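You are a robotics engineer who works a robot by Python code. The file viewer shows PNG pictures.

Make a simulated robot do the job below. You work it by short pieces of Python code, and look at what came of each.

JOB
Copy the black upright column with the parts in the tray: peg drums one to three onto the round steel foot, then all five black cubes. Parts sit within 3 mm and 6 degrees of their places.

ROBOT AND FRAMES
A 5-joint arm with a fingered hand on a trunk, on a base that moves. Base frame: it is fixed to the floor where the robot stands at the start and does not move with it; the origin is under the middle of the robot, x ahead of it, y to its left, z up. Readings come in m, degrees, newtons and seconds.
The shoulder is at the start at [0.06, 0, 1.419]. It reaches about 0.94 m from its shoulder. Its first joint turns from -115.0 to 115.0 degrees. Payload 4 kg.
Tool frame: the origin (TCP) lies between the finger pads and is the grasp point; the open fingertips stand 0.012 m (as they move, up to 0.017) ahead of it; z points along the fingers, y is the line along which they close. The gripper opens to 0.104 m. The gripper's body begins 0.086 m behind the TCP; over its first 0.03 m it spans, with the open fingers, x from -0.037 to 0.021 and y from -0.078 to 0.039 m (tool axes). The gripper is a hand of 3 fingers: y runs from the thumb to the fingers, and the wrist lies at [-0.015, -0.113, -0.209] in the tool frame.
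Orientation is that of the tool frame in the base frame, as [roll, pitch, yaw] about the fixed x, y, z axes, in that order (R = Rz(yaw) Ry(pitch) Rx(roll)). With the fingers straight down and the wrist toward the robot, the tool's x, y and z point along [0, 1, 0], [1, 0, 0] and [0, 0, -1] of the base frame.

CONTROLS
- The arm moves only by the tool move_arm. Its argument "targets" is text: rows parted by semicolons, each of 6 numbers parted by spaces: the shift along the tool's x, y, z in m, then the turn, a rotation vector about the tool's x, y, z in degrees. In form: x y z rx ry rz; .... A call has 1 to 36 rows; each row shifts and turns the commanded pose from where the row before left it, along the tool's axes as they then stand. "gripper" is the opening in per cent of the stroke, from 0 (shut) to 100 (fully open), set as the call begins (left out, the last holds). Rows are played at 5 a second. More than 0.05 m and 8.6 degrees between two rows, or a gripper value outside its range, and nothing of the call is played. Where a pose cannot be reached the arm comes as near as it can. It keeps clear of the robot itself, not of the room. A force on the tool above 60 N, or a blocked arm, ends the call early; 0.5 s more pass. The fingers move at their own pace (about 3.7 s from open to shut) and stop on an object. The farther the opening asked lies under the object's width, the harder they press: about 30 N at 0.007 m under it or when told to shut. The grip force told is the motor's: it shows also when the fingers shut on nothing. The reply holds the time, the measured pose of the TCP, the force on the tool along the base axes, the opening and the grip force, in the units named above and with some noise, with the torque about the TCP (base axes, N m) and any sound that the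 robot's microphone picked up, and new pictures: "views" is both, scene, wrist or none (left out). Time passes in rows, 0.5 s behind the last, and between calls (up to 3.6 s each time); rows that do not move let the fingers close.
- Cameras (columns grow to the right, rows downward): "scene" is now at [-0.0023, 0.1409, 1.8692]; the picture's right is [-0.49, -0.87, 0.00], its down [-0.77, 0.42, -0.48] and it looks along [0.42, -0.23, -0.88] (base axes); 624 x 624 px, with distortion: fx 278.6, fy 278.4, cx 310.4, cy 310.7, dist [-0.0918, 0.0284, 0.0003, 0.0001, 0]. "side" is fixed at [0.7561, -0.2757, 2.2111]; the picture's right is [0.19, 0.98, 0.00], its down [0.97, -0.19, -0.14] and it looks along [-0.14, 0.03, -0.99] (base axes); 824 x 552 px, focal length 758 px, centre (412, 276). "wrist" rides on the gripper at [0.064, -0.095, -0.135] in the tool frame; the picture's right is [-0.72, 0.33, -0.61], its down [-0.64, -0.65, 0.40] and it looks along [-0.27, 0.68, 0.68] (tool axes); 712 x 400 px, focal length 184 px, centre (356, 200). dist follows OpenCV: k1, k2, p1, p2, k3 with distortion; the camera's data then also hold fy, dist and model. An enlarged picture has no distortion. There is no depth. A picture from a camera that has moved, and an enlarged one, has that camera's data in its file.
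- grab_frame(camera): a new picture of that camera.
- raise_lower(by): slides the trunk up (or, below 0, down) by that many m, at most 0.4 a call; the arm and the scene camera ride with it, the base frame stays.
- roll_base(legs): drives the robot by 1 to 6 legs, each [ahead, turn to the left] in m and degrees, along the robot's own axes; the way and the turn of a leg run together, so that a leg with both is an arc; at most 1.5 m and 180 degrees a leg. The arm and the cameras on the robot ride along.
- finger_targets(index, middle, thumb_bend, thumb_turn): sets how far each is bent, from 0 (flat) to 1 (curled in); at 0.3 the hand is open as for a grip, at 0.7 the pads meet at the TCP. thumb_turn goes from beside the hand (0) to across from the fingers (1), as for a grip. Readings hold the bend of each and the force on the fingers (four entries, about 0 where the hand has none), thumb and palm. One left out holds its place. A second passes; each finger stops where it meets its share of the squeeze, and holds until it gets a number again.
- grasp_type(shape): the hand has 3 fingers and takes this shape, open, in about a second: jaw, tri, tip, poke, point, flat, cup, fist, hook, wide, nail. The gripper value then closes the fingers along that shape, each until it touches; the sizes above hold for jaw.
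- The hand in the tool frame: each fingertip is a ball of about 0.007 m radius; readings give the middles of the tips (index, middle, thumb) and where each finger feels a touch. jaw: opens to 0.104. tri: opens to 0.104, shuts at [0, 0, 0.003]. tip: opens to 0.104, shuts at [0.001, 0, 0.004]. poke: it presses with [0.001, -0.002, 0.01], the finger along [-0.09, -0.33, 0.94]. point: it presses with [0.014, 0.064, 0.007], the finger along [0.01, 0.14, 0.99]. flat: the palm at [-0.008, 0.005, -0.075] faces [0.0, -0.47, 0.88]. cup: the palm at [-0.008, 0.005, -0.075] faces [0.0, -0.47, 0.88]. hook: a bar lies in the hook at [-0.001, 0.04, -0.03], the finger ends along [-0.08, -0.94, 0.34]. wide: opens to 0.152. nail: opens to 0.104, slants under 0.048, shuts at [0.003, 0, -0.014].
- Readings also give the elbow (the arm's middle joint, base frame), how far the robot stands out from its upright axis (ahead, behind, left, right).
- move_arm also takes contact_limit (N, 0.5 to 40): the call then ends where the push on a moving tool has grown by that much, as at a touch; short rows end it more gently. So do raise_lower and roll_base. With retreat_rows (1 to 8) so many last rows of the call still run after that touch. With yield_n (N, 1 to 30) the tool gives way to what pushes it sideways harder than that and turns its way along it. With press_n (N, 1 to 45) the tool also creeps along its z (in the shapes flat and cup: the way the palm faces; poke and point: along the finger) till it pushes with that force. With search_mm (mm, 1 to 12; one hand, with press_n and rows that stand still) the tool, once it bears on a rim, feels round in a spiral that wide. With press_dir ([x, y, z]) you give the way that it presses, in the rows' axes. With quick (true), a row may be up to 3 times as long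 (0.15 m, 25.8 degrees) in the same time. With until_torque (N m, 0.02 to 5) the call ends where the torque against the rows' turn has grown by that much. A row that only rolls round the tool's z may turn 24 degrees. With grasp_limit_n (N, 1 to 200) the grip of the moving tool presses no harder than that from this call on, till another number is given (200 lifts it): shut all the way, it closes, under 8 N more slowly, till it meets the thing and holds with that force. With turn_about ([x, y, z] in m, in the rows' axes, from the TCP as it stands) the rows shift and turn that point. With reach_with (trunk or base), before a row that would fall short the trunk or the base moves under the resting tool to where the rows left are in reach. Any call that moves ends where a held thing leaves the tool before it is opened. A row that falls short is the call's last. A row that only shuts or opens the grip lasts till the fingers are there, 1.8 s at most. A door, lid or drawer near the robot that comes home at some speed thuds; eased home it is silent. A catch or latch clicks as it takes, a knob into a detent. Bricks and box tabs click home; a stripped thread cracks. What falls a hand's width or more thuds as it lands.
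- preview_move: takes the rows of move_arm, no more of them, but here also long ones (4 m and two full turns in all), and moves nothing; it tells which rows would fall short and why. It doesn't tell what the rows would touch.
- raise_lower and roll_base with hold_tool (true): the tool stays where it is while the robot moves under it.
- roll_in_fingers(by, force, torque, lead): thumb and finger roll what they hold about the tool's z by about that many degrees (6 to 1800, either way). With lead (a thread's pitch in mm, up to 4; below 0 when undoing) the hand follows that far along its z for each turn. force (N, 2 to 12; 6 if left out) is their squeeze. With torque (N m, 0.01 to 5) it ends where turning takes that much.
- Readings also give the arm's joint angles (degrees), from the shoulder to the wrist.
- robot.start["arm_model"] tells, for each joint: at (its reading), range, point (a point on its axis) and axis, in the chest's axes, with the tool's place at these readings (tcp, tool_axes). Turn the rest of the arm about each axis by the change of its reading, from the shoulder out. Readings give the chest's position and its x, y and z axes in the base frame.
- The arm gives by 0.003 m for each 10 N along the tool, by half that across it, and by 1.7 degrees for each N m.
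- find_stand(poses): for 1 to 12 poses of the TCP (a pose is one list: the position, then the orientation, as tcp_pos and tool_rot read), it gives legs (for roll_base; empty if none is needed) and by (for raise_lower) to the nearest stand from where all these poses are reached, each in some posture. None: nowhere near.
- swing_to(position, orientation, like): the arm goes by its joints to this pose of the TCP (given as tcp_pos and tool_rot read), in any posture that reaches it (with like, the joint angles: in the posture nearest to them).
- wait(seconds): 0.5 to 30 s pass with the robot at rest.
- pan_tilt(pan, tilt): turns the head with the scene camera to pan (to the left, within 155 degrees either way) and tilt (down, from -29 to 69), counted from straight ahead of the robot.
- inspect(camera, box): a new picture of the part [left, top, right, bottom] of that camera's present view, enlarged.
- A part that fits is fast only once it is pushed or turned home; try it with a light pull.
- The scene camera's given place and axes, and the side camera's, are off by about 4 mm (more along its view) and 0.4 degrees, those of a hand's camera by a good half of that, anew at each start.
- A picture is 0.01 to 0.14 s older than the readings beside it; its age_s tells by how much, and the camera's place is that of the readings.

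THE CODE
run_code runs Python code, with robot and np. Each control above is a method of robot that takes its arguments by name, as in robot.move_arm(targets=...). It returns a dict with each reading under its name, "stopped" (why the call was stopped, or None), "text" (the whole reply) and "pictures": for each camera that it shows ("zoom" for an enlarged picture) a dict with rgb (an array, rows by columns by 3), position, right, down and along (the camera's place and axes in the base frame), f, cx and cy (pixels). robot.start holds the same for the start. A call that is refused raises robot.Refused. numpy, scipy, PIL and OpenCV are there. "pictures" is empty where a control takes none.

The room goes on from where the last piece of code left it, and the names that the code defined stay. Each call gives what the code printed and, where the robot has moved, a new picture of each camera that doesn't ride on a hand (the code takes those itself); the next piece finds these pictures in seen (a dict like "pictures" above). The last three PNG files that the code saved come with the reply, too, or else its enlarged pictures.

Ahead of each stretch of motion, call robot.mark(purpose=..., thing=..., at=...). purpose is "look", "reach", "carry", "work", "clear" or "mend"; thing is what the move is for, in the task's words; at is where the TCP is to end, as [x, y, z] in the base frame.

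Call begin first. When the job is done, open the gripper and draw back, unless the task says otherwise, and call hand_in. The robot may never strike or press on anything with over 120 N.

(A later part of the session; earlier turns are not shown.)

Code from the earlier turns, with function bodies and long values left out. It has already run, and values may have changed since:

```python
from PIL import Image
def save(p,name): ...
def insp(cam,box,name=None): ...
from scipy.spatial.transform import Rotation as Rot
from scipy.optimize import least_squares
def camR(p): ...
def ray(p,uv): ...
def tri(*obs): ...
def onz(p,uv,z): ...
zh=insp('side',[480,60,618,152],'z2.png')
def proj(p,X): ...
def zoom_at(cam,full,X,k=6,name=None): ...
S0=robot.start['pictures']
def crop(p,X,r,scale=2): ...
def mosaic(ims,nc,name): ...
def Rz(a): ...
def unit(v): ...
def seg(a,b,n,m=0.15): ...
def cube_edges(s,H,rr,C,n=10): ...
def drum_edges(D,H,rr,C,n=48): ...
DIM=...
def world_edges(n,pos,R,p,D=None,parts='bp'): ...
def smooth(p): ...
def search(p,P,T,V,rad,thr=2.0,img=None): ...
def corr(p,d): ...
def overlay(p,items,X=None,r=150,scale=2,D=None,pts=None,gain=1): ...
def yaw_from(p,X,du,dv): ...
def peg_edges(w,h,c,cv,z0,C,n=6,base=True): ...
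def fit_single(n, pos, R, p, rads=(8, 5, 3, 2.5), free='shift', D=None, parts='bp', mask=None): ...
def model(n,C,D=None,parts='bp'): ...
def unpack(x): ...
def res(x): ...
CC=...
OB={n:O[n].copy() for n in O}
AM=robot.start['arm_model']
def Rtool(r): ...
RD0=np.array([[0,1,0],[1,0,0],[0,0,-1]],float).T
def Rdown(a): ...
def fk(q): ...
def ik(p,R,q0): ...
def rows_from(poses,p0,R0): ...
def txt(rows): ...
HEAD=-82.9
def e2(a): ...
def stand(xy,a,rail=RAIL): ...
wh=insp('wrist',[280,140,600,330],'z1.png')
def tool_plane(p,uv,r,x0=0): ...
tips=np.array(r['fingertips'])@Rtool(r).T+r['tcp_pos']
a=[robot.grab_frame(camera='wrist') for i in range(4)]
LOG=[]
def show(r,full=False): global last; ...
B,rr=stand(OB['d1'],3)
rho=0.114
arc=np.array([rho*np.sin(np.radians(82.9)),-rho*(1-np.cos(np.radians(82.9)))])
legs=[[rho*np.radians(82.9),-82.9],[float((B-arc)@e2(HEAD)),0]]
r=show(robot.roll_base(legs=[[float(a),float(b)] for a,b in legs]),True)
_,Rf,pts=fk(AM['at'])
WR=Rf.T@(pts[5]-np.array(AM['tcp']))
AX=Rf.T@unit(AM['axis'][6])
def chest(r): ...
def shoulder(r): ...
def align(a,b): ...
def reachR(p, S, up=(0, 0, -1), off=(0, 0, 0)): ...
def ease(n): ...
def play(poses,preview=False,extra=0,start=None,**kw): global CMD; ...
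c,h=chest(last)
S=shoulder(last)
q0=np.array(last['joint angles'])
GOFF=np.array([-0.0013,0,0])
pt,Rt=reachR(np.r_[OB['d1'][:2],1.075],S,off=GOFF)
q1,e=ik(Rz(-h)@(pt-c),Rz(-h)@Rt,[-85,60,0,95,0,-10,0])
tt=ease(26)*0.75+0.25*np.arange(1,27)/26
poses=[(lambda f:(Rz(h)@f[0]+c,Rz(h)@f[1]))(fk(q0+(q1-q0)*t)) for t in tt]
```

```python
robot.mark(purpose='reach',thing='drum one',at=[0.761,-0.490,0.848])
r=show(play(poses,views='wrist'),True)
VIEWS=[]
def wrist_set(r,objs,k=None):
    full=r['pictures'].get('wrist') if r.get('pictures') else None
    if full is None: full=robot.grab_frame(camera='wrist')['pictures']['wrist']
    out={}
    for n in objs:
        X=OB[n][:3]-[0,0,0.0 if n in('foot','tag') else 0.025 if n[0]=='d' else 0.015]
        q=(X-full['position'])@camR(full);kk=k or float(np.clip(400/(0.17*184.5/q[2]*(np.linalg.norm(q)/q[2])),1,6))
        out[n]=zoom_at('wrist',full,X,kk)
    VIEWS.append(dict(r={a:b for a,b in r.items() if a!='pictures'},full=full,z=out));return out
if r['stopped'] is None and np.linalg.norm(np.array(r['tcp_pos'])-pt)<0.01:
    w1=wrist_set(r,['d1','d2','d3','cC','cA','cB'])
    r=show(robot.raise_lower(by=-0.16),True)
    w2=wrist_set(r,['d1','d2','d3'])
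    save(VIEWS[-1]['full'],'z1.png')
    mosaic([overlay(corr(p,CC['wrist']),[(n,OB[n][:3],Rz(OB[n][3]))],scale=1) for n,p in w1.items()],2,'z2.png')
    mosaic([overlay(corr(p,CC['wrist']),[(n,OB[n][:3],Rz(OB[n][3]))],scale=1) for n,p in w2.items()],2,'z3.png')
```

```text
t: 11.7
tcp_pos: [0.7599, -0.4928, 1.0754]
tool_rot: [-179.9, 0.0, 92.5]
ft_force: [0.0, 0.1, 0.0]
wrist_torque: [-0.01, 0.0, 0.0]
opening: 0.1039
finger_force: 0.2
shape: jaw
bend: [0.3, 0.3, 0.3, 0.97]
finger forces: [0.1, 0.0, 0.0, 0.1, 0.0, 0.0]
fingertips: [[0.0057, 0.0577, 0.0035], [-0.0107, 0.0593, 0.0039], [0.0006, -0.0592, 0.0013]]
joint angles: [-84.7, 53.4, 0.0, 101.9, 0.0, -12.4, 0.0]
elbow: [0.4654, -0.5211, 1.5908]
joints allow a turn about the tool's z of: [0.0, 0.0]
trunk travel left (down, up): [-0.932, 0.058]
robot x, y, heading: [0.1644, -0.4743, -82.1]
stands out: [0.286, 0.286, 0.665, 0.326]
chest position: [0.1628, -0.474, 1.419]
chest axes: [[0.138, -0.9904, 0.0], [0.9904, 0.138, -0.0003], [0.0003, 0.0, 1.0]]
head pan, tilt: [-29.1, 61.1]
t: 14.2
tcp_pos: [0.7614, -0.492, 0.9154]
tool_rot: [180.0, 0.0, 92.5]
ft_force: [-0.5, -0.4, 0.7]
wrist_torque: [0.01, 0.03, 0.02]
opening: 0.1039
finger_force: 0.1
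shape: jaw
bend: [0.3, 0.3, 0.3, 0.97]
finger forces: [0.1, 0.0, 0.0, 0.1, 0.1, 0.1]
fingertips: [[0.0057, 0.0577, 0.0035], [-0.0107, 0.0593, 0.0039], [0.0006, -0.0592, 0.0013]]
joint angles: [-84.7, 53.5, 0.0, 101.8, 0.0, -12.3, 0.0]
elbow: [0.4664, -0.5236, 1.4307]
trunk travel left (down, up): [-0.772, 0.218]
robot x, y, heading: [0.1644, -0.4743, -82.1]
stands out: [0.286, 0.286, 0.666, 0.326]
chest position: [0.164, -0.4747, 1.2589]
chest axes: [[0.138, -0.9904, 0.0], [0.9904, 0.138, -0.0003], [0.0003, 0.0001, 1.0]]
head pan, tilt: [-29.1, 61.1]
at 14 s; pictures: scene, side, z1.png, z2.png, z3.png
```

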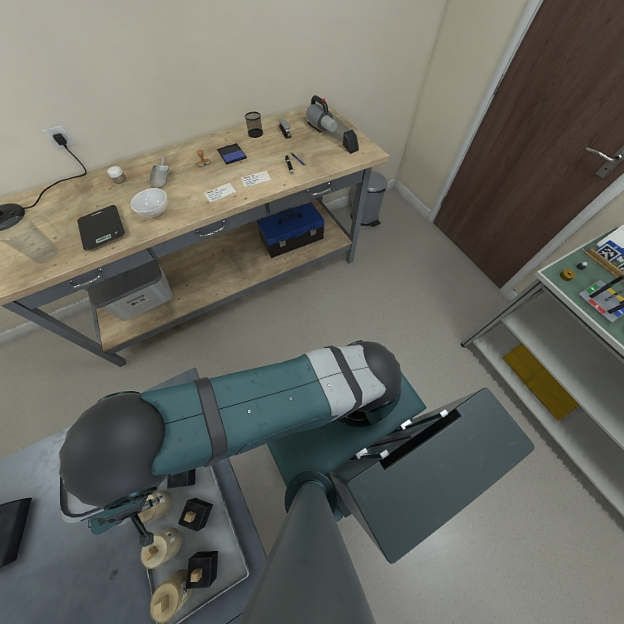

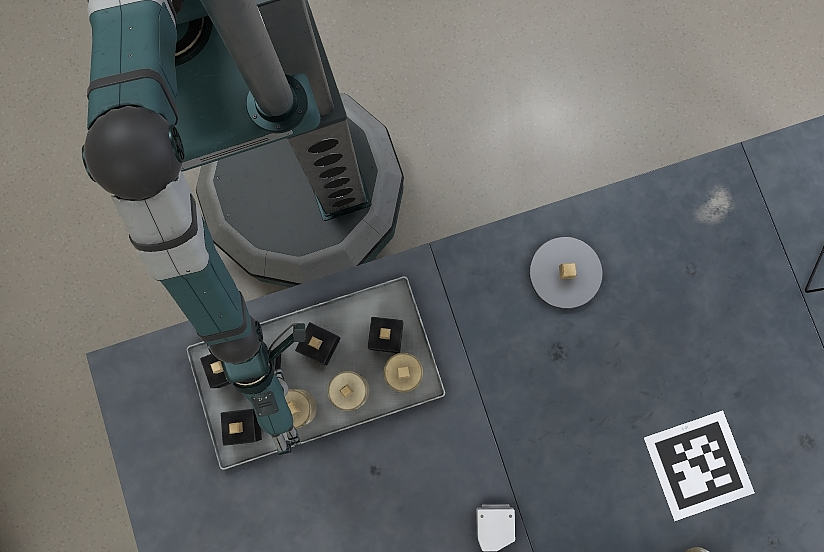

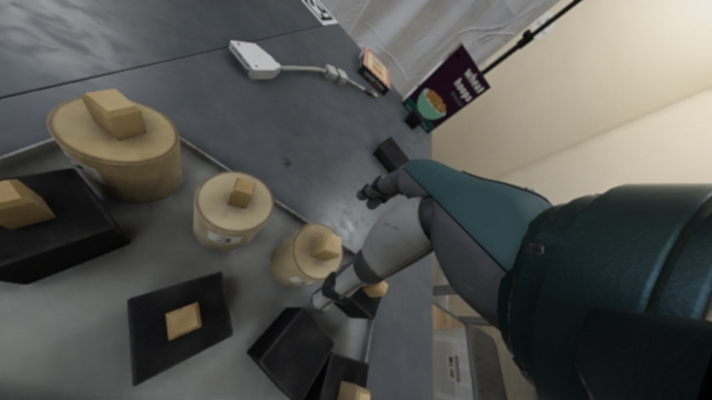

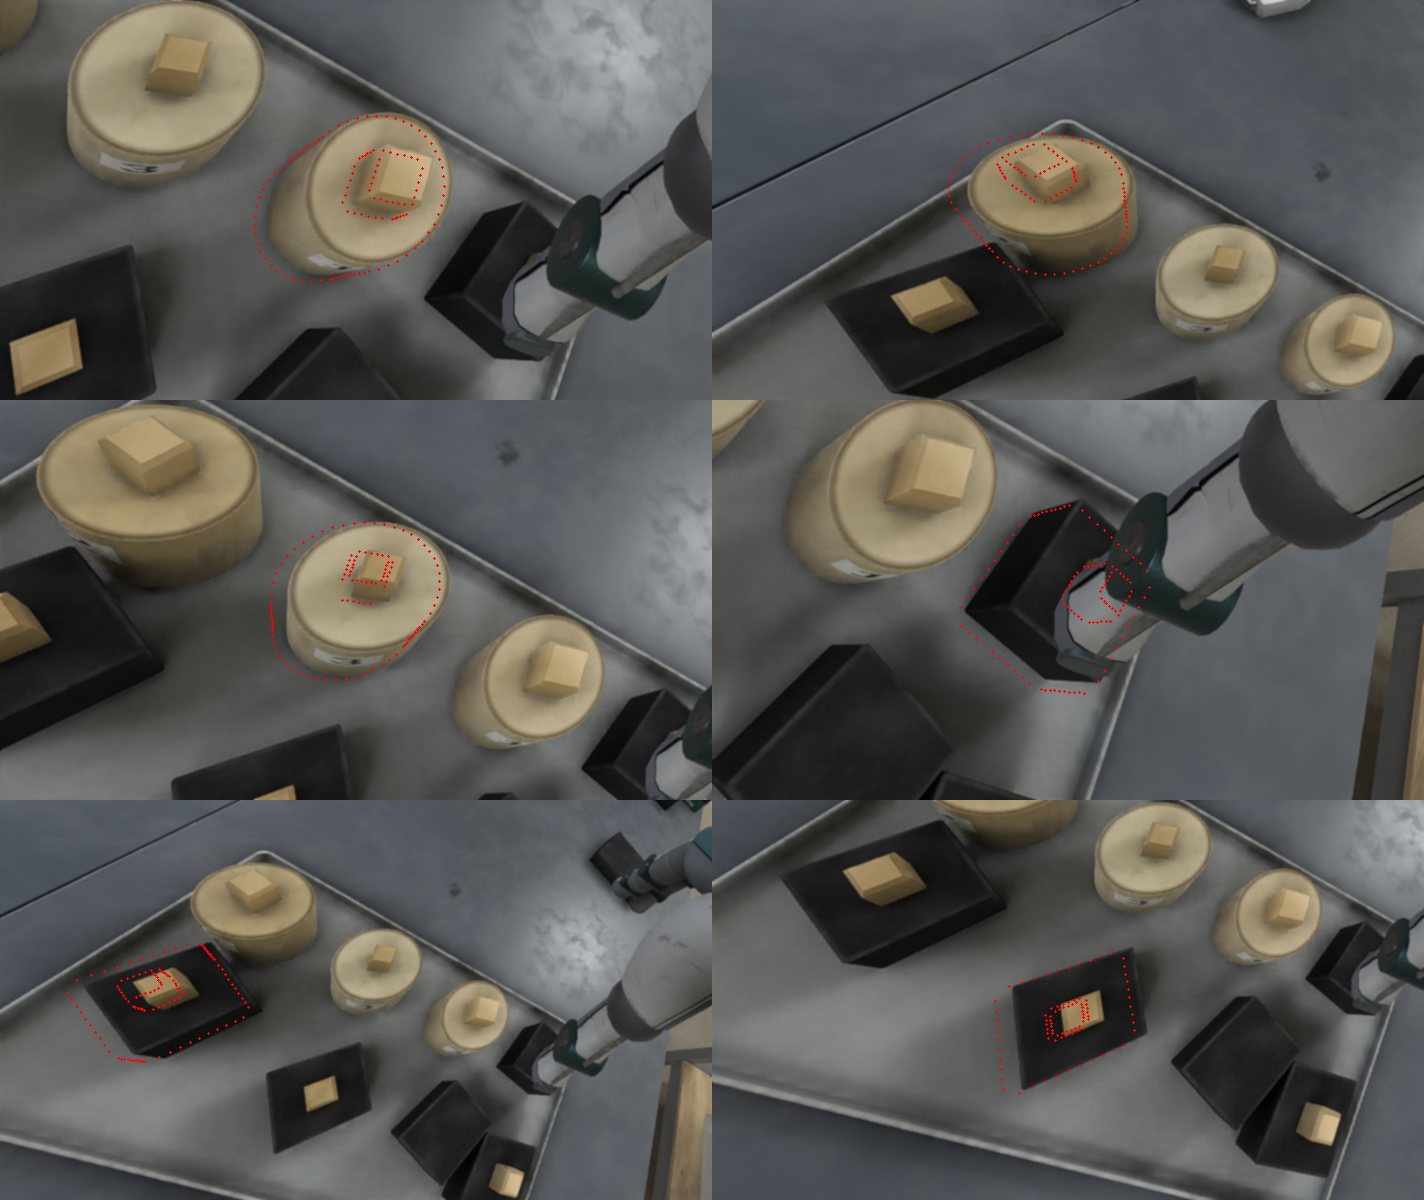

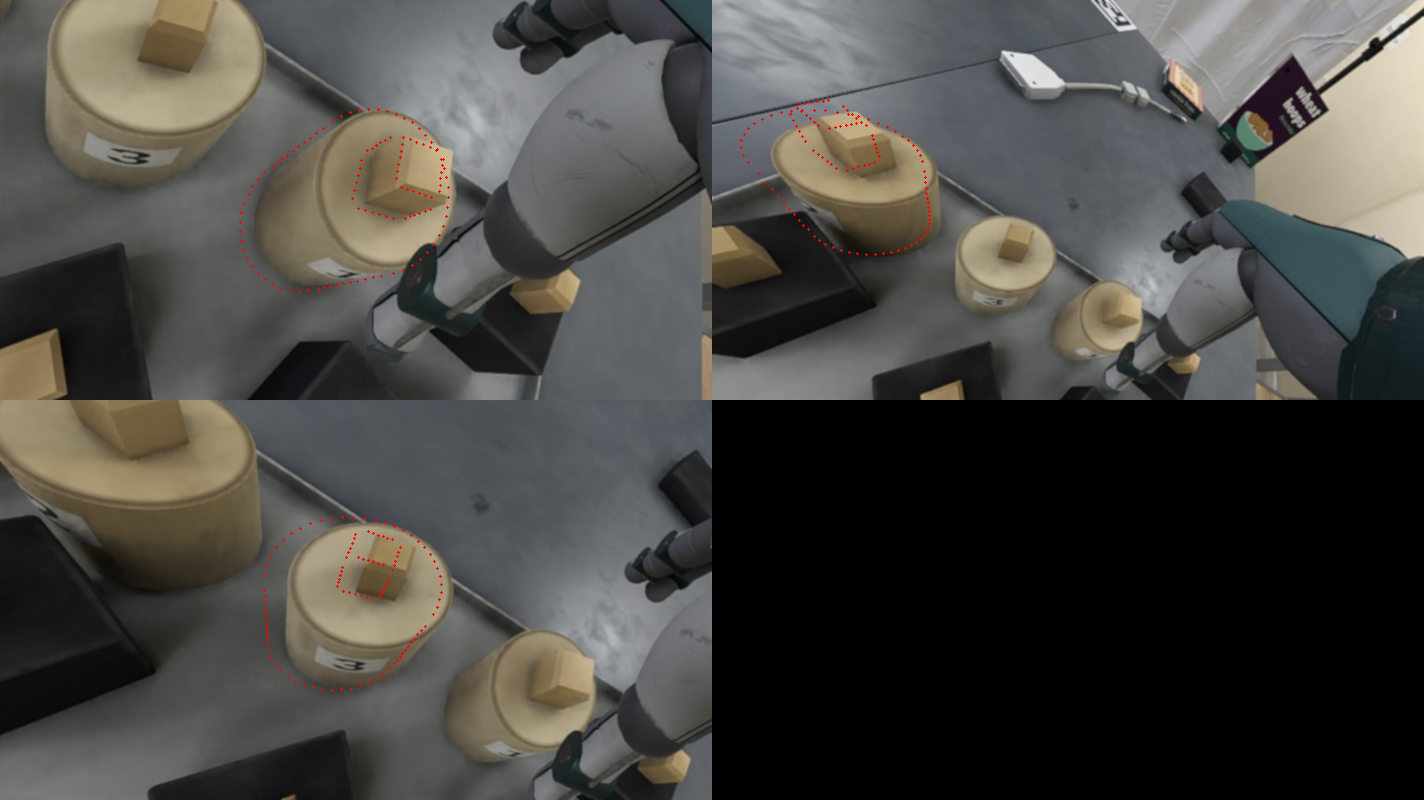

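```python
def setcam(p,C,R):
    q=dict(p);q['position']=np.array(C);q['right'],q['down'],q['along']=R.T;return q
# hand mask in the wrist view (tool-frame capsules)
def hand_caps(r):
    t=np.array(r['fingertips']);caps=[]
    tb=np.array([-0.004,-0.012,-0.078]);m=tb+(t[2]-tb)*0.47
    caps+=[(tb,m,0.021),(m,t[2],0.0125)]
    caps+=[(np.array([0.012,0.017,-0.075]),t[0],0.0115),(np.array([-0.008,0.017,-0.075]),t[1],0.0115)]
    caps+=[(np.array([-0.003,0.0,-0.09]),np.array([-0.01,-0.06,-0.14]),0.032)]
    return caps
def seg_dist(C,P,a,b):
    s=a+(b-a)*np.linspace(0,1,15)[:,None];d=P-C;L=np.linalg.norm(d,axis=1);u=d/L[:,None]
    t=np.clip((s-C)@u.T,0,L[None,:]);return np.linalg.norm(C+t[...,None]*u[None]-s[:,None,:],axis=-1).min(0)
def hand_free(r,Ct,Pt):
    ok=np.ones(len(Pt),bool)
    for a,b,rad in hand_caps(r): ok&=seg_dist(Ct,Pt,a,b)>rad
    return ok
def occl(C,P,n,pos,R,m=0.0015):
    # true where the sight line to P passes through part n
    c=R.T@(C-pos);Q=(P-pos)@R;L=np.linalg.norm(Q-c,axis=1);u=(Q-c)/L[:,None]
    t0=-(u@c);t=np.minimum(t0[:,None]+np.linspace(-0.1,0.1,101)[None],(L-0.002)[:,None]);X=c+t[...,None]*u[:,None,:]
    if n[0]=='c': ins=(np.abs(X[...,:2]).max(-1)<DIM['s']/2+m)&(X[...,2]<m)&(X[...,2]>-DIM['sh']-m)
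    else: ins=(np.linalg.norm(X[...,:2],axis=-1)<DIM['FD' if n=='foot' else 'D']/2+m)&(X[...,2]<m)&(X[...,2]>-DIM['FT' if n=='foot' else 'H']-m)
    if n!='cE':
        w=DIM['wf'] if n=='foot' else DIM['w'+n[1]] if n[0]=='d' else DIM['w3']
        ins|=(np.abs(X[...,:2]).max(-1)<w/2+m)&(X[...,2]<DIM['ph']+m)&(X[...,2]>0)
    return ins.any(1)
def cam_in_tool(r,p):
    R=Rtool(r);return R.T@(p['position']-np.array(r['tcp_pos'])),R.T@camR(p)
for r_,p_ in [(robot.start,S0['wrist'])]+[(v['r'],v['full']) for v in VIEWS]:
    a,b=cam_in_tool(r_,p_);print(a,Rot.from_matrix(b).as_euler('xyz',degrees=True))
CT,RCT=cam_in_tool(robot.start,S0['wrist'])
def locate(view,objs=None,rads=(30,16,8,4,2.5),x0=None,rotsig=1.0,others=None,verbose=True,extra=()):
    # pose of the wrist camera in my map, from the parts at their known places
    r=view['r'];C0=np.array(view['full']['position']);R0=camR(view['full']);x=np.zeros(6) if x0 is None else np.array(x0,float)
    objs=objs or list(view['z'])
    def cam(x): return C0+x[:3]*1e-3,Rot.from_rotvec(np.radians(x[3:])).as_matrix()@R0
    for rad in rads:
        C,R=cam(x);Ms=[]
        for n in objs:
            p=setcam(view['z'][n],C,R);P,T,V=world_edges(n,OB[n][:3],Rz(OB[n][3]),p)
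            V=V&hand_free(r,CT,((P-C)@R)@RCT.T+CT)
            for m in (others if others is not None else OB):
                if m not in (n,'tag'): V&=~occl(C,P,m,OB[m][:3],Rz(OB[m][3]))
            for m,pc,Rc in extra: V&=~occl(C,P,m,C+R@pc,R@Rc,0.002)
            q,nn,ok=search(p,P,T,V,rad,thr=1.0,img=view['z'][n]);Ms.append((n,P[ok],q[ok],nn[ok]))
        def f(x):
            C,R=cam(x);e=np.concatenate([np.sum((proj(setcam(view['z'][n],C,R),P)-q)*nn,1) for n,P,q,nn in Ms]);s=max(rad/4,0.7)
            return np.r_[np.sign(e)*s*np.sqrt(np.log1p((e/s)**2)),x[3:]/rotsig*rad]
        o=least_squares(f,x);x=o.x
    view['x']=x;view['cam']=cam(x);view['Ms']=Ms
    if verbose: print('map-reading offset',x.round(2),'rms %.2f'%np.sqrt(np.mean(o.fun**2)),len(o.fun))
    return cam(x)
for v in VIEWS: locate(v)
mosaic([overlay(setcam(p,*v['cam']),[(n,OB[n][:3],Rz(OB[n][3]))],scale=1) for v in VIEWS for n,p in v['z'].items() if n!='cC'],2,'z2.png')
```

```text
[ 0.0655 -0.0938 -0.1353] [ 30.9109  37.9229 155.8528]
[ 0.065  -0.0933 -0.1349] [ 30.9291  37.9033 155.5534]
[ 0.0634 -0.0939 -0.1359] [ 30.9594  37.9358 155.6162]
map-reading offset [-3.9   2.76  4.32  0.1   0.42 -0.27] rms 0.48 550
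map-reading offset [-5.04  4.56  5.41  0.1   0.43 -0.26] rms 0.41 316
at 14 s; pictures: z2.png
```

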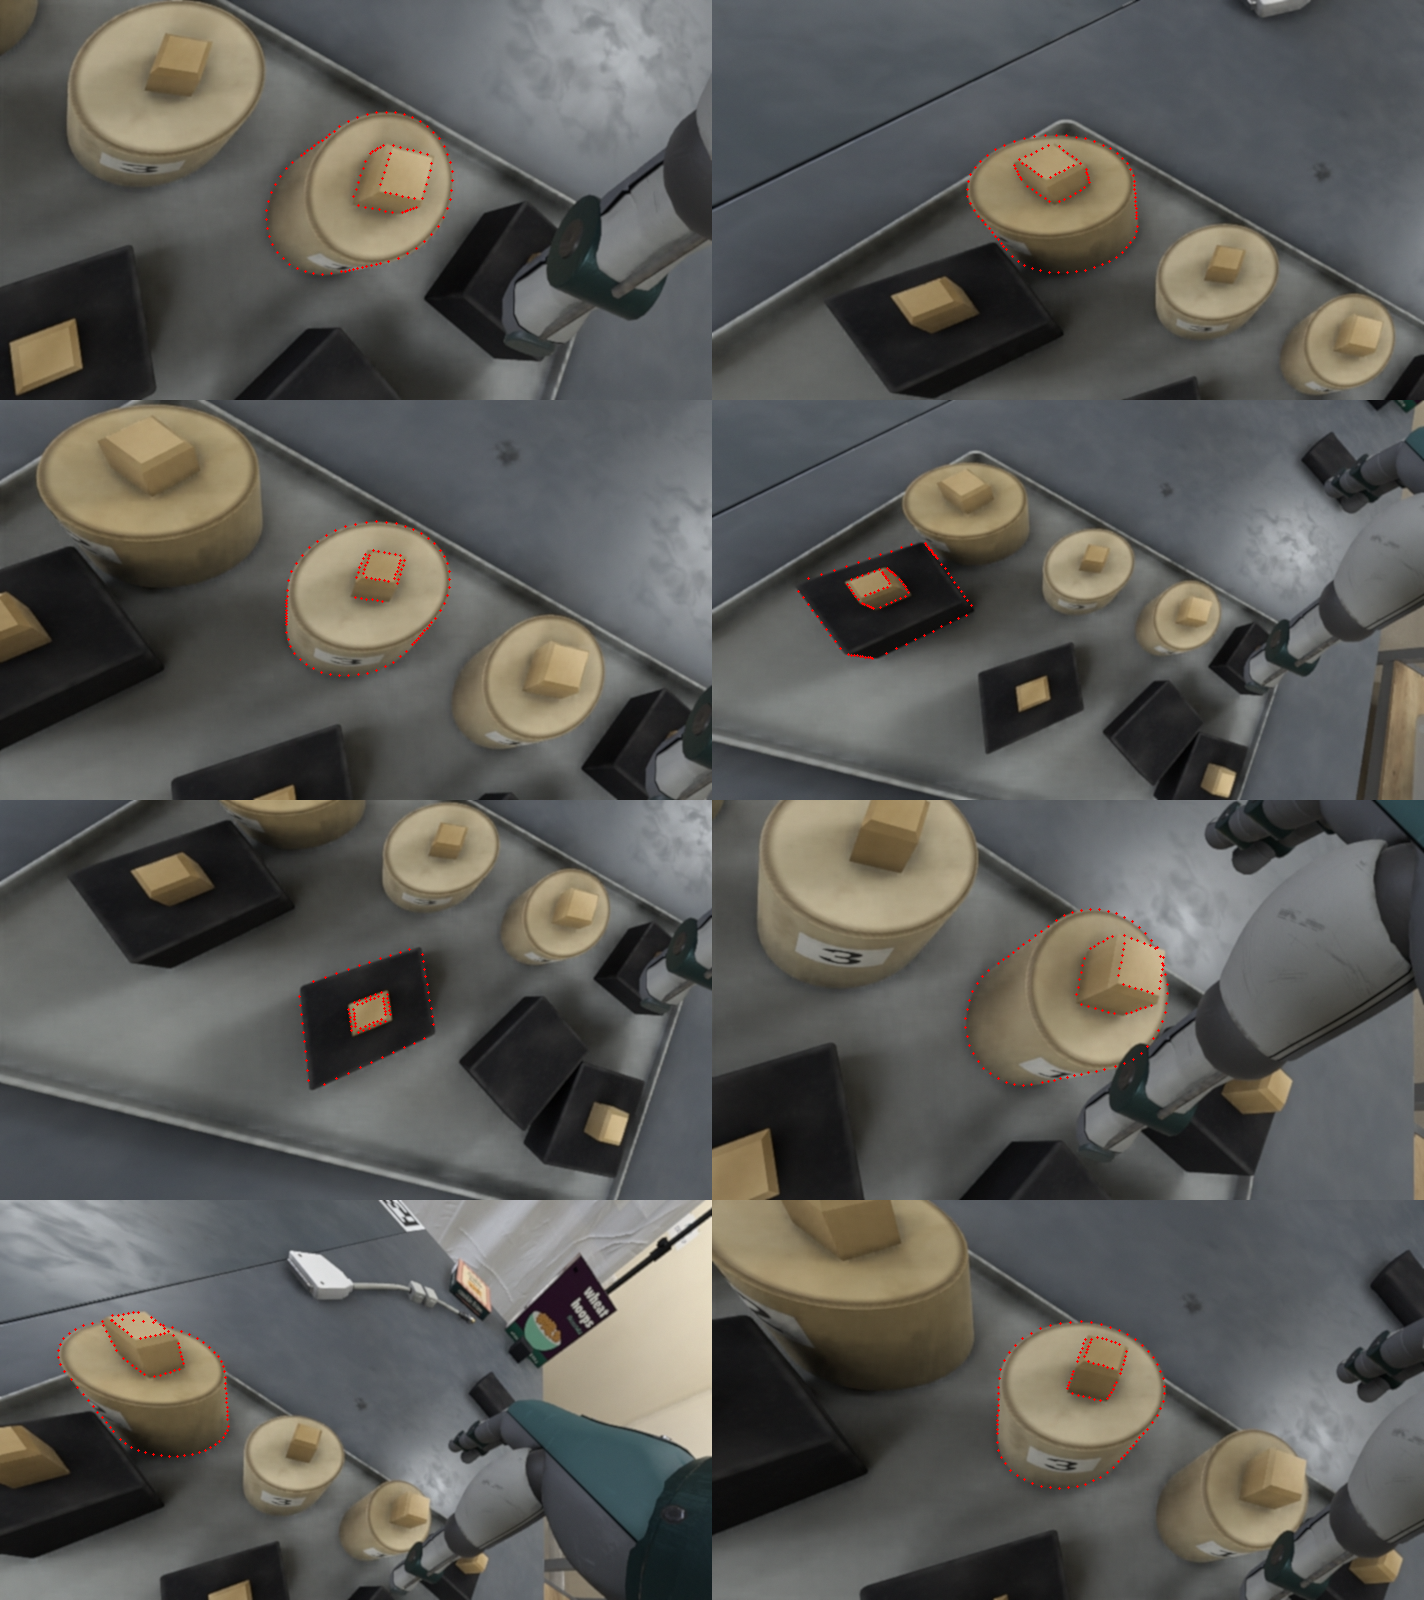

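```python
print([v['full']['position'] for v in VIEWS],[Rot.from_matrix(camR(v['full'])).as_euler('xyz',degrees=True) for v in VIEWS])
def upd_mount():
    global CT0,RCT0
    L=[cam_in_tool(robot.start,S0['wrist'])]+[cam_in_tool(v['r'],v['full']) for v in VIEWS]
    CT0=np.mean([a for a,b in L],0);RCT0=Rot.from_matrix(np.array([b for a,b in L])).mean().as_matrix()
upd_mount();print(CT0,RCT0.T)
v=VIEWS[-1];dR=camR(v['full']).T@v['cam'][1];print('rot corr in cam frame',np.degrees(Rot.from_matrix(dR).as_rotvec()))
CT=np.array([0.0642,-0.0946,-0.1352]);RCT=RCT0@dR
fi=insp('wrist',[335,168,415,213]);th=insp('wrist',[285,268,375,318])
def circ(p,c,rad,n=24):
    d=unit(c-p['position']);a=unit(np.cross(d,[0,0,1]));b=np.cross(d,a);t=np.arange(n)*2*np.pi/n;return np.vstack([c,c+rad*(np.cos(t)[:,None]*a+np.sin(t)[:,None]*b)])
t=np.array(last['fingertips'])
p=setcam(fi,CT,RCT);overlay(p,[],pts=np.vstack([circ(p,t[0],0.007),circ(p,t[1],0.007)]),gain=1.6).save('z1.png')
p=setcam(th,CT,RCT);overlay(p,[],pts=circ(p,t[2],0.0075),gain=1.6).save('z2.png')
tips=t@Rtool(last).T+last['tcp_pos']
zs=zoom_at('side',S0['side'],tips[0],8);p=corr(zs,CC['side']);overlay(p,[],pts=np.vstack([circ(p,tips[0],0.007),circ(p,tips[1],0.007)]),scale=1.5).save('z3.png')
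```

```text
[array([ 0.6641, -0.4319,  1.2105]), array([ 0.6648, -0.4328,  1.0513])] [array([-149.1862,  -37.8618,  -62.9826]), array([-149.0406,  -37.9358,  -63.1162])]
[ 0.0646 -0.0937 -0.1354] [[-0.7188  0.325  -0.6146]
 [-0.6412 -0.6515  0.4055]
 [-0.2686  0.6855  0.6767]]
rot corr in cam frame [-0.4268 -0.2421  0.1476]
at 14 s; pictures: z1.png, z2.png, z3.png
```

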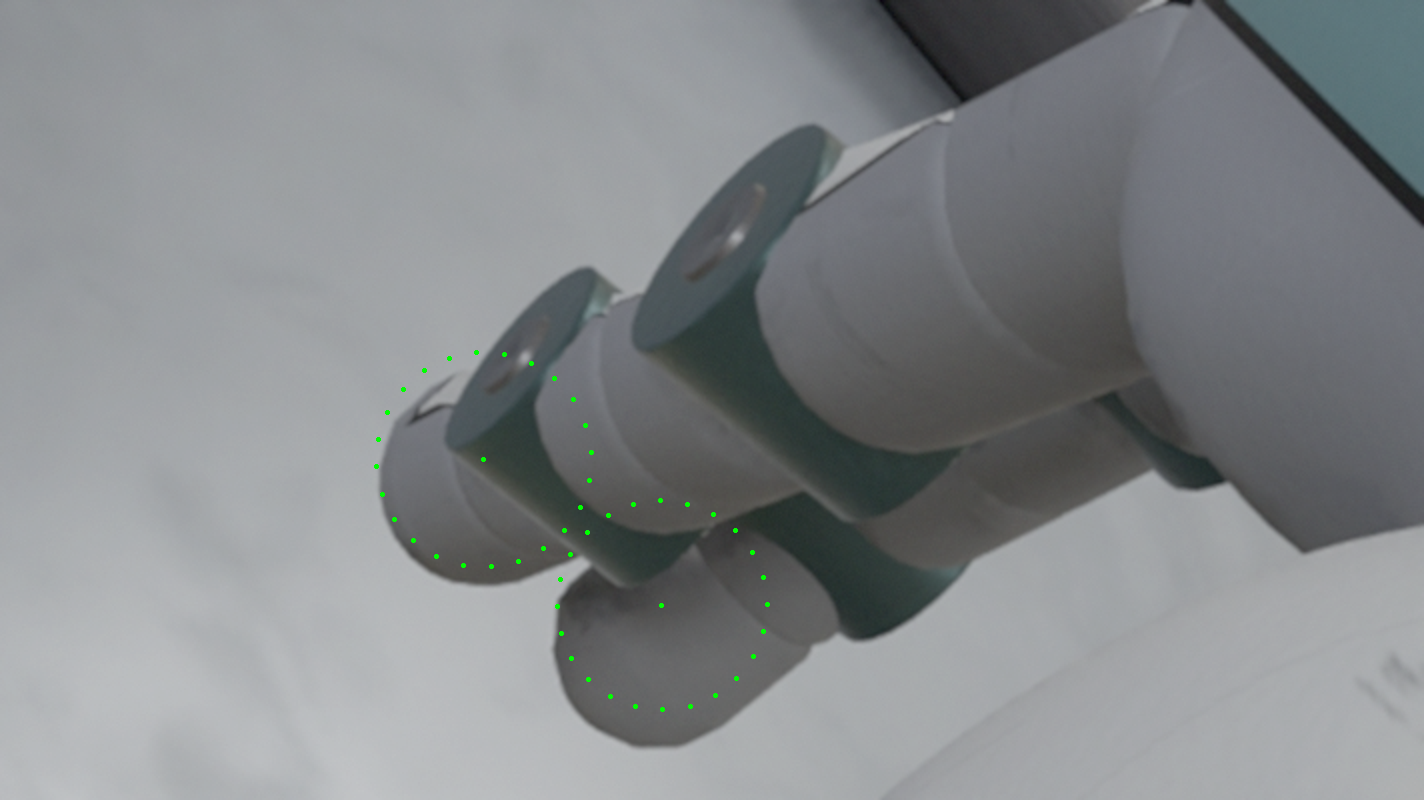

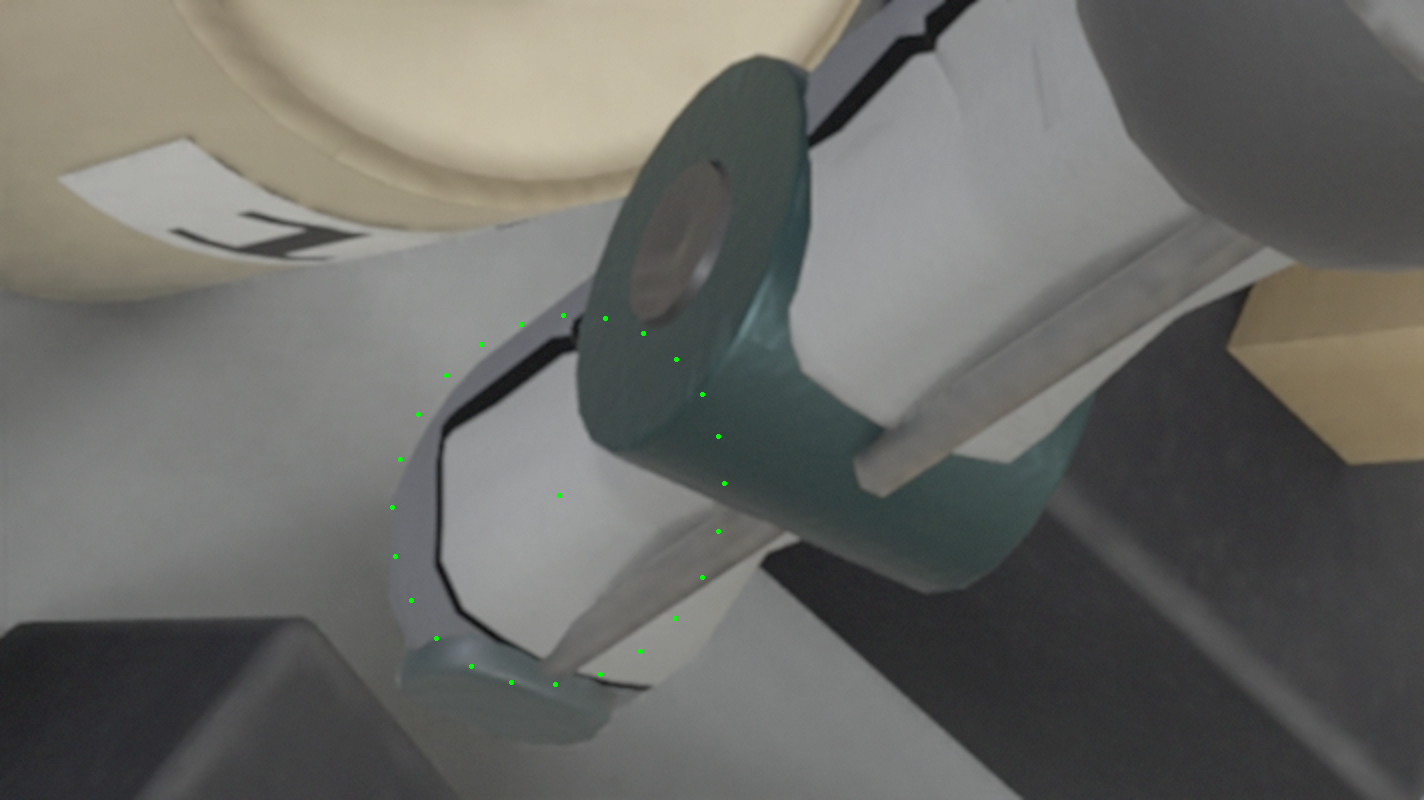

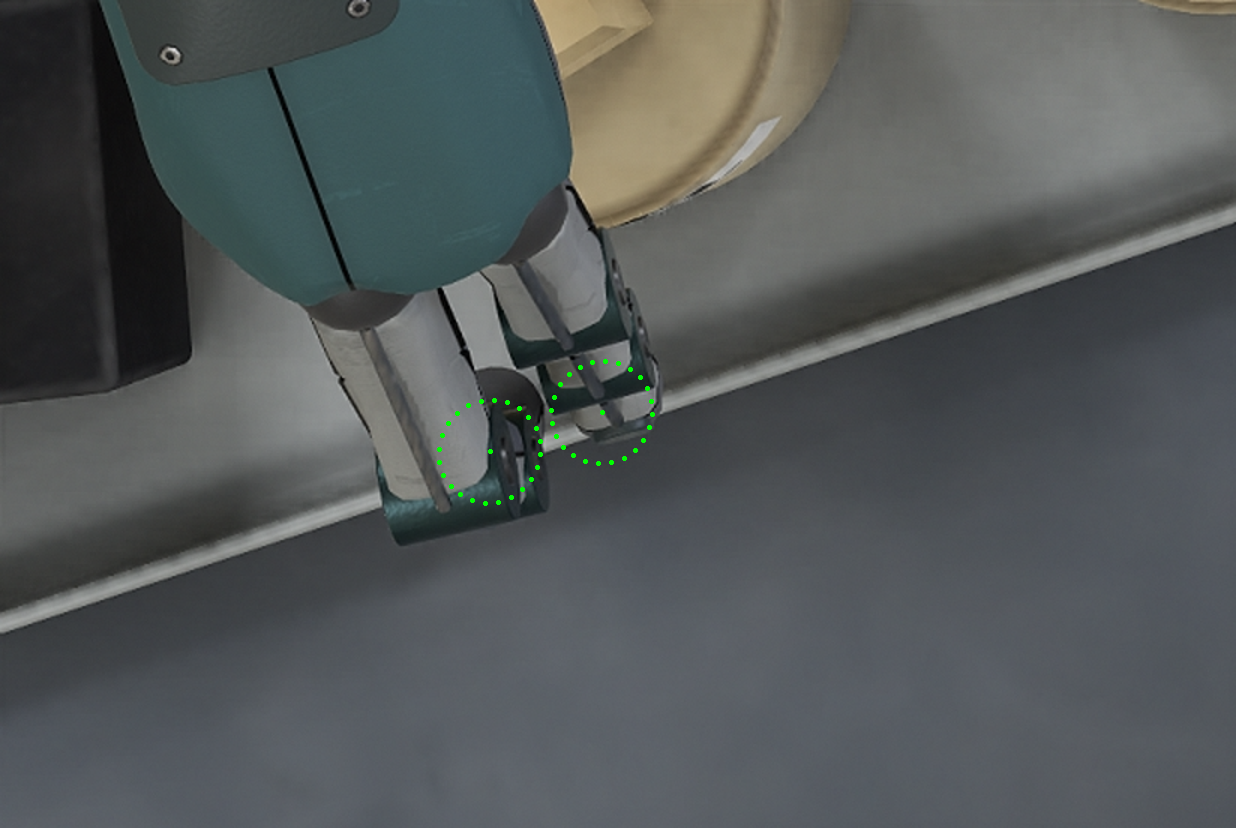

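```python
CT=np.array([0.0653,-0.0935,-0.1359])
def rmean(*Rs,w=None): return Rot.from_matrix(np.array(Rs)).mean(w).as_matrix()
def est_R(r):
    c,h=chest(r);return rmean(Rtool(r),Rz(h)@fk(r['joint angles'])[1])
def eul(R): return Rot.from_matrix(R).as_euler('xyz',degrees=True)
for v in VIEWS:
    r=v['r'];c,h=chest(r);p,R,_=fk(r['joint angles']);print(c+Rz(h)@p-r['tcp_pos'],eul(Rz(h)@R),r['tool_rot'])
RCT=rmean(*[est_R(v['r']).T@v['cam'][1] for v in VIEWS])
def tool_map(v):
    C,R=v['cam'];Rt=R@RCT.T;return C-Rt@CT,Rt
for v in VIEWS: p,R=tool_map(v);print(p,eul(R),p-v['r']['tcp_pos'])
def S_from(p,R,r):
    # shoulder axis in the map, made consistent with the tool pose
    S=shoulder(r)+(p-np.array(r['tcp_pos']))[:2];W=(p+R@WR)[:2];d=unit((R@AX)[:2]);return W-d*((W-S)@d)
p0,R0=tool_map(VIEWS[-1]);S=S_from(p0,R0,last);OFF=p0-np.array(last['tcp_pos']);print(S,shoulder(last)+OFF[:2])
goal=OB['d1'][:3]-[0,0,0.006];a=p0+R0@GOFF
n=9;poses=[]
for t in ease(n):
    xy=a[:2]+(goal[:2]-a[:2])*min(1,t*2);poses.append(reachR(np.r_[xy,a[2]+(goal[2]-a[2])*t],S,off=GOFF))
robot.mark(purpose='reach',thing='drum one',at=[float(v) for v in poses[-1][0]-OFF])
r=show(play(poses,start=(p0,R0),gripper=88,views='wrist'),True)
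w=wrist_set(r,['d1','d3','cB']);locate(VIEWS[-1],x0=VIEWS[-2]['x'],rads=(12,6,3,2.5));p,R=tool_map(VIEWS[-1]);print(p,eul(R),'drum in tool',R.T@(OB['d1'][:3]-p))
mosaic([overlay(setcam(p,*VIEWS[-1]['cam']),[(n,OB[n][:3],Rz(OB[n][3]))],scale=1) for n,p in w.items()]+[Image.fromarray(VIEWS[-1]['full']['rgb'])],2,'z2.png')
```

```text
[0.0005 0.0015 0.0005] [179.8925   0.0004  92.6325] [-179.9, 0.0, 92.5]
[ 0.0001 -0.     -0.0003] [179.9925   0.0003  92.6325] [180.0, 0.0, 92.5]
[ 0.7564 -0.4901  1.0788] [-179.9378   -0.0104   92.5867] [-0.0035  0.0027  0.0034]
[ 0.7562 -0.4893  0.9209] [179.9303   0.0107  92.5457] [-0.0052  0.0027  0.0055]
[ 0.1671 -0.5304] [ 0.1671 -0.5315]
t: 16.2
tcp_pos: [0.7669, -0.4938, 0.8423]
tool_rot: [-179.9, 0.0, 92.5]
ft_force: [-0.1, -0.3, 0.7]
wrist_torque: [0.0, -0.02, 0.0]
opening: 0.0924
finger_force: 0.0
shape: jaw
bend: [0.34, 0.34, 0.35, 0.98]
finger forces: [0.0, 0.0, 0.0, 0.0, 0.1, 0.0]
fingertips: [[0.0068, 0.0528, 0.0041], [-0.011, 0.0528, 0.0042], [0.0003, -0.0541, 0.0025]]
joint angles: [-84.6, 64.9, 0.0, 94.6, 0.0, -16.5, 0.0]
elbow: [0.4942, -0.5193, 1.3712]
joints allow a turn about the tool's z of: [0.0, 0.0]
trunk travel left (down, up): [-0.772, 0.218]
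robot x, y, heading: [0.1644, -0.4743, -82.1]
stands out: [0.286, 0.286, 0.67, 0.326]
chest position: [0.1641, -0.4747, 1.2588]
chest axes: [[0.138, -0.9904, 0.0], [0.9904, 0.138, -0.0004], [0.0004, 0.0, 1.0]]
head pan, tilt: [-29.0, 61.1]
map-reading offset [-5.05  3.49  5.1   0.08  0.38 -0.38] rms 0.48 226
[ 0.7612 -0.4903  0.8466] [179.9996   0.0347  92.4861] drum in tool [-0.0009 -0.0002 -0.0059]
at 16 s; pictures: scene, side, z2.png
```

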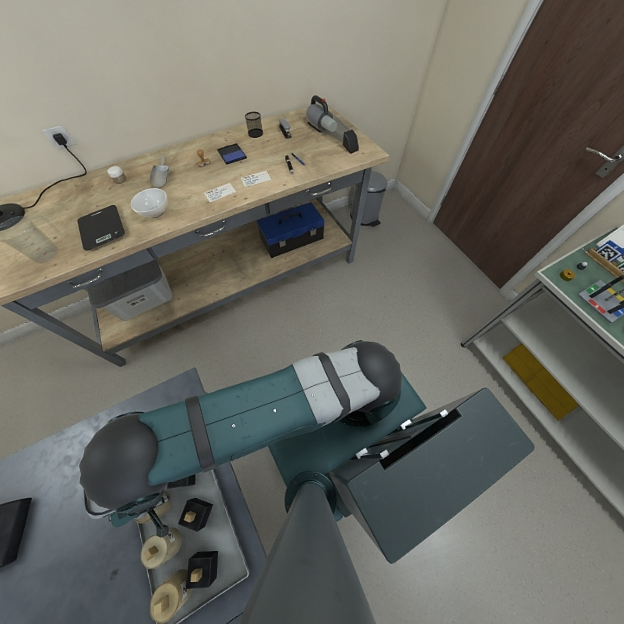

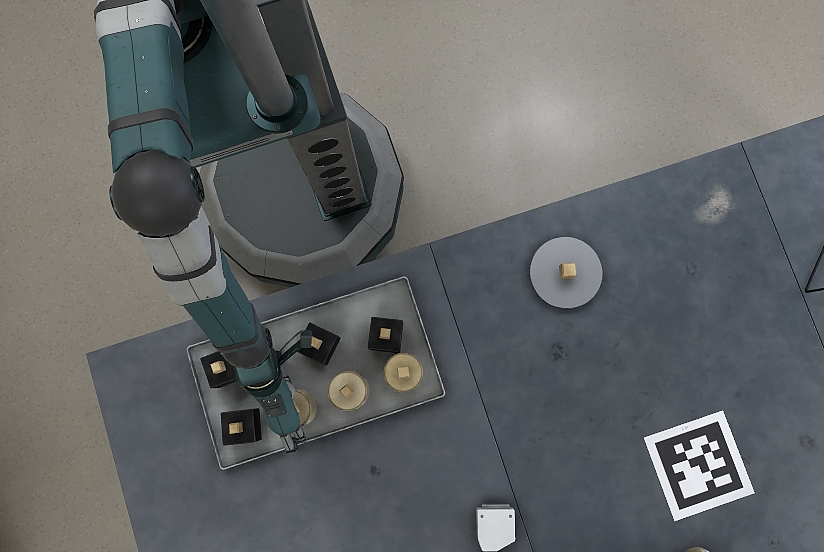

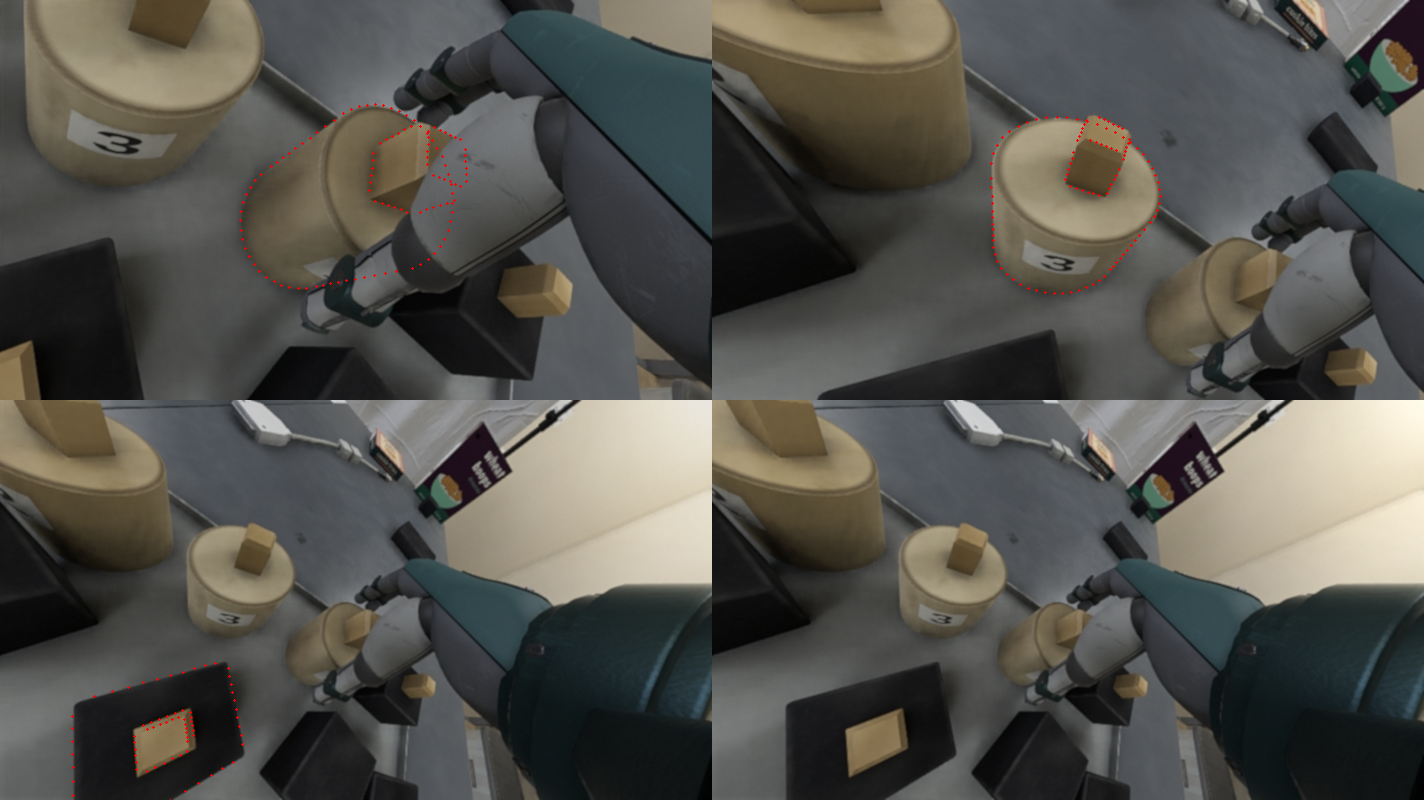

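```python
ZR=lambda n:'; '.join(['0 0 0 0 0 0']*n)
robot.mark(purpose='reach',thing='drum one',at=last['tcp_pos'])
r=show(robot.move_arm(targets=ZR(1),gripper=0,grasp_limit_n=15,views='wrist'),True)
w=wrist_set(r,['d1','d3','cB']);locate(VIEWS[-1],objs=['d3','cB'],x0=VIEWS[-2]['x'],rads=(12,6,3,2.5));p,R=tool_map(VIEWS[-1]);print(p,eul(R),'drum in tool',R.T@(OB['d1'][:3]-p))
overlay(setcam(w['d1'],*VIEWS[-1]['cam']),[('d1',OB['d1'][:3],Rz(OB['d1'][3]))],scale=2).save('z2.png')
zs=zoom_at('side',S0['side'],OB['d1'][:3],6);overlay(corr(zs,CC['side']),[('d1',OB['d1'][:3],Rz(OB['d1'][3]))],scale=1.5).save('z3.png')
```

```text
t: 18.7
tcp_pos: [0.7671, -0.4939, 0.8424]
tool_rot: [180.0, 0.0, 92.5]
ft_force: [-0.2, -0.2, 0.3]
mean force: [0.01, -0.03, 0.0]
wrist_torque: [0.01, 0.04, 0.02]
opening: 0.0631
finger_force: 14.9
shape: jaw
bend: [0.47, 0.48, 0.45, 0.99]
finger forces: [8.9, 5.1, 0.0, 0.0, 13.8, 0.0]
fingertips: [[0.0057, 0.0369, 0.0044], [-0.0109, 0.0359, 0.0041], [-0.0003, -0.0413, 0.0035]]
touch: [[0.0047, 0.0324, 0.0036], [-0.0098, 0.0317, 0.0037], [0.0002, -0.0369, 0.0029]]
joint angles: [-84.6, 64.9, 0.0, 94.6, 0.0, -16.6, 0.0]
elbow: [0.496, -0.5225, 1.3687]
joints allow a turn about the tool's z of: [0.0, 0.0]
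trunk travel left (down, up): [-0.772, 0.218]
robot x, y, heading: [0.1644, -0.4743, -82.1]
stands out: [0.286, 0.286, 0.663, 0.326]
chest position: [0.1639, -0.4747, 1.2588]
chest axes: [[0.138, -0.9904, 0.0], [0.9904, 0.138, -0.0002], [0.0002, 0.0, 1.0]]
head pan, tilt: [-29.1, 61.1]
map-reading offset [-5.02  3.22  5.    0.16  0.37 -0.41] rms 0.49 173
[ 0.7613 -0.4905  0.8466] [179.9283  -0.0314  92.4407] drum in tool [-0.0007 -0.0003 -0.006 ]
at 19 s; pictures: scene, side, z2.png, z3.png
```

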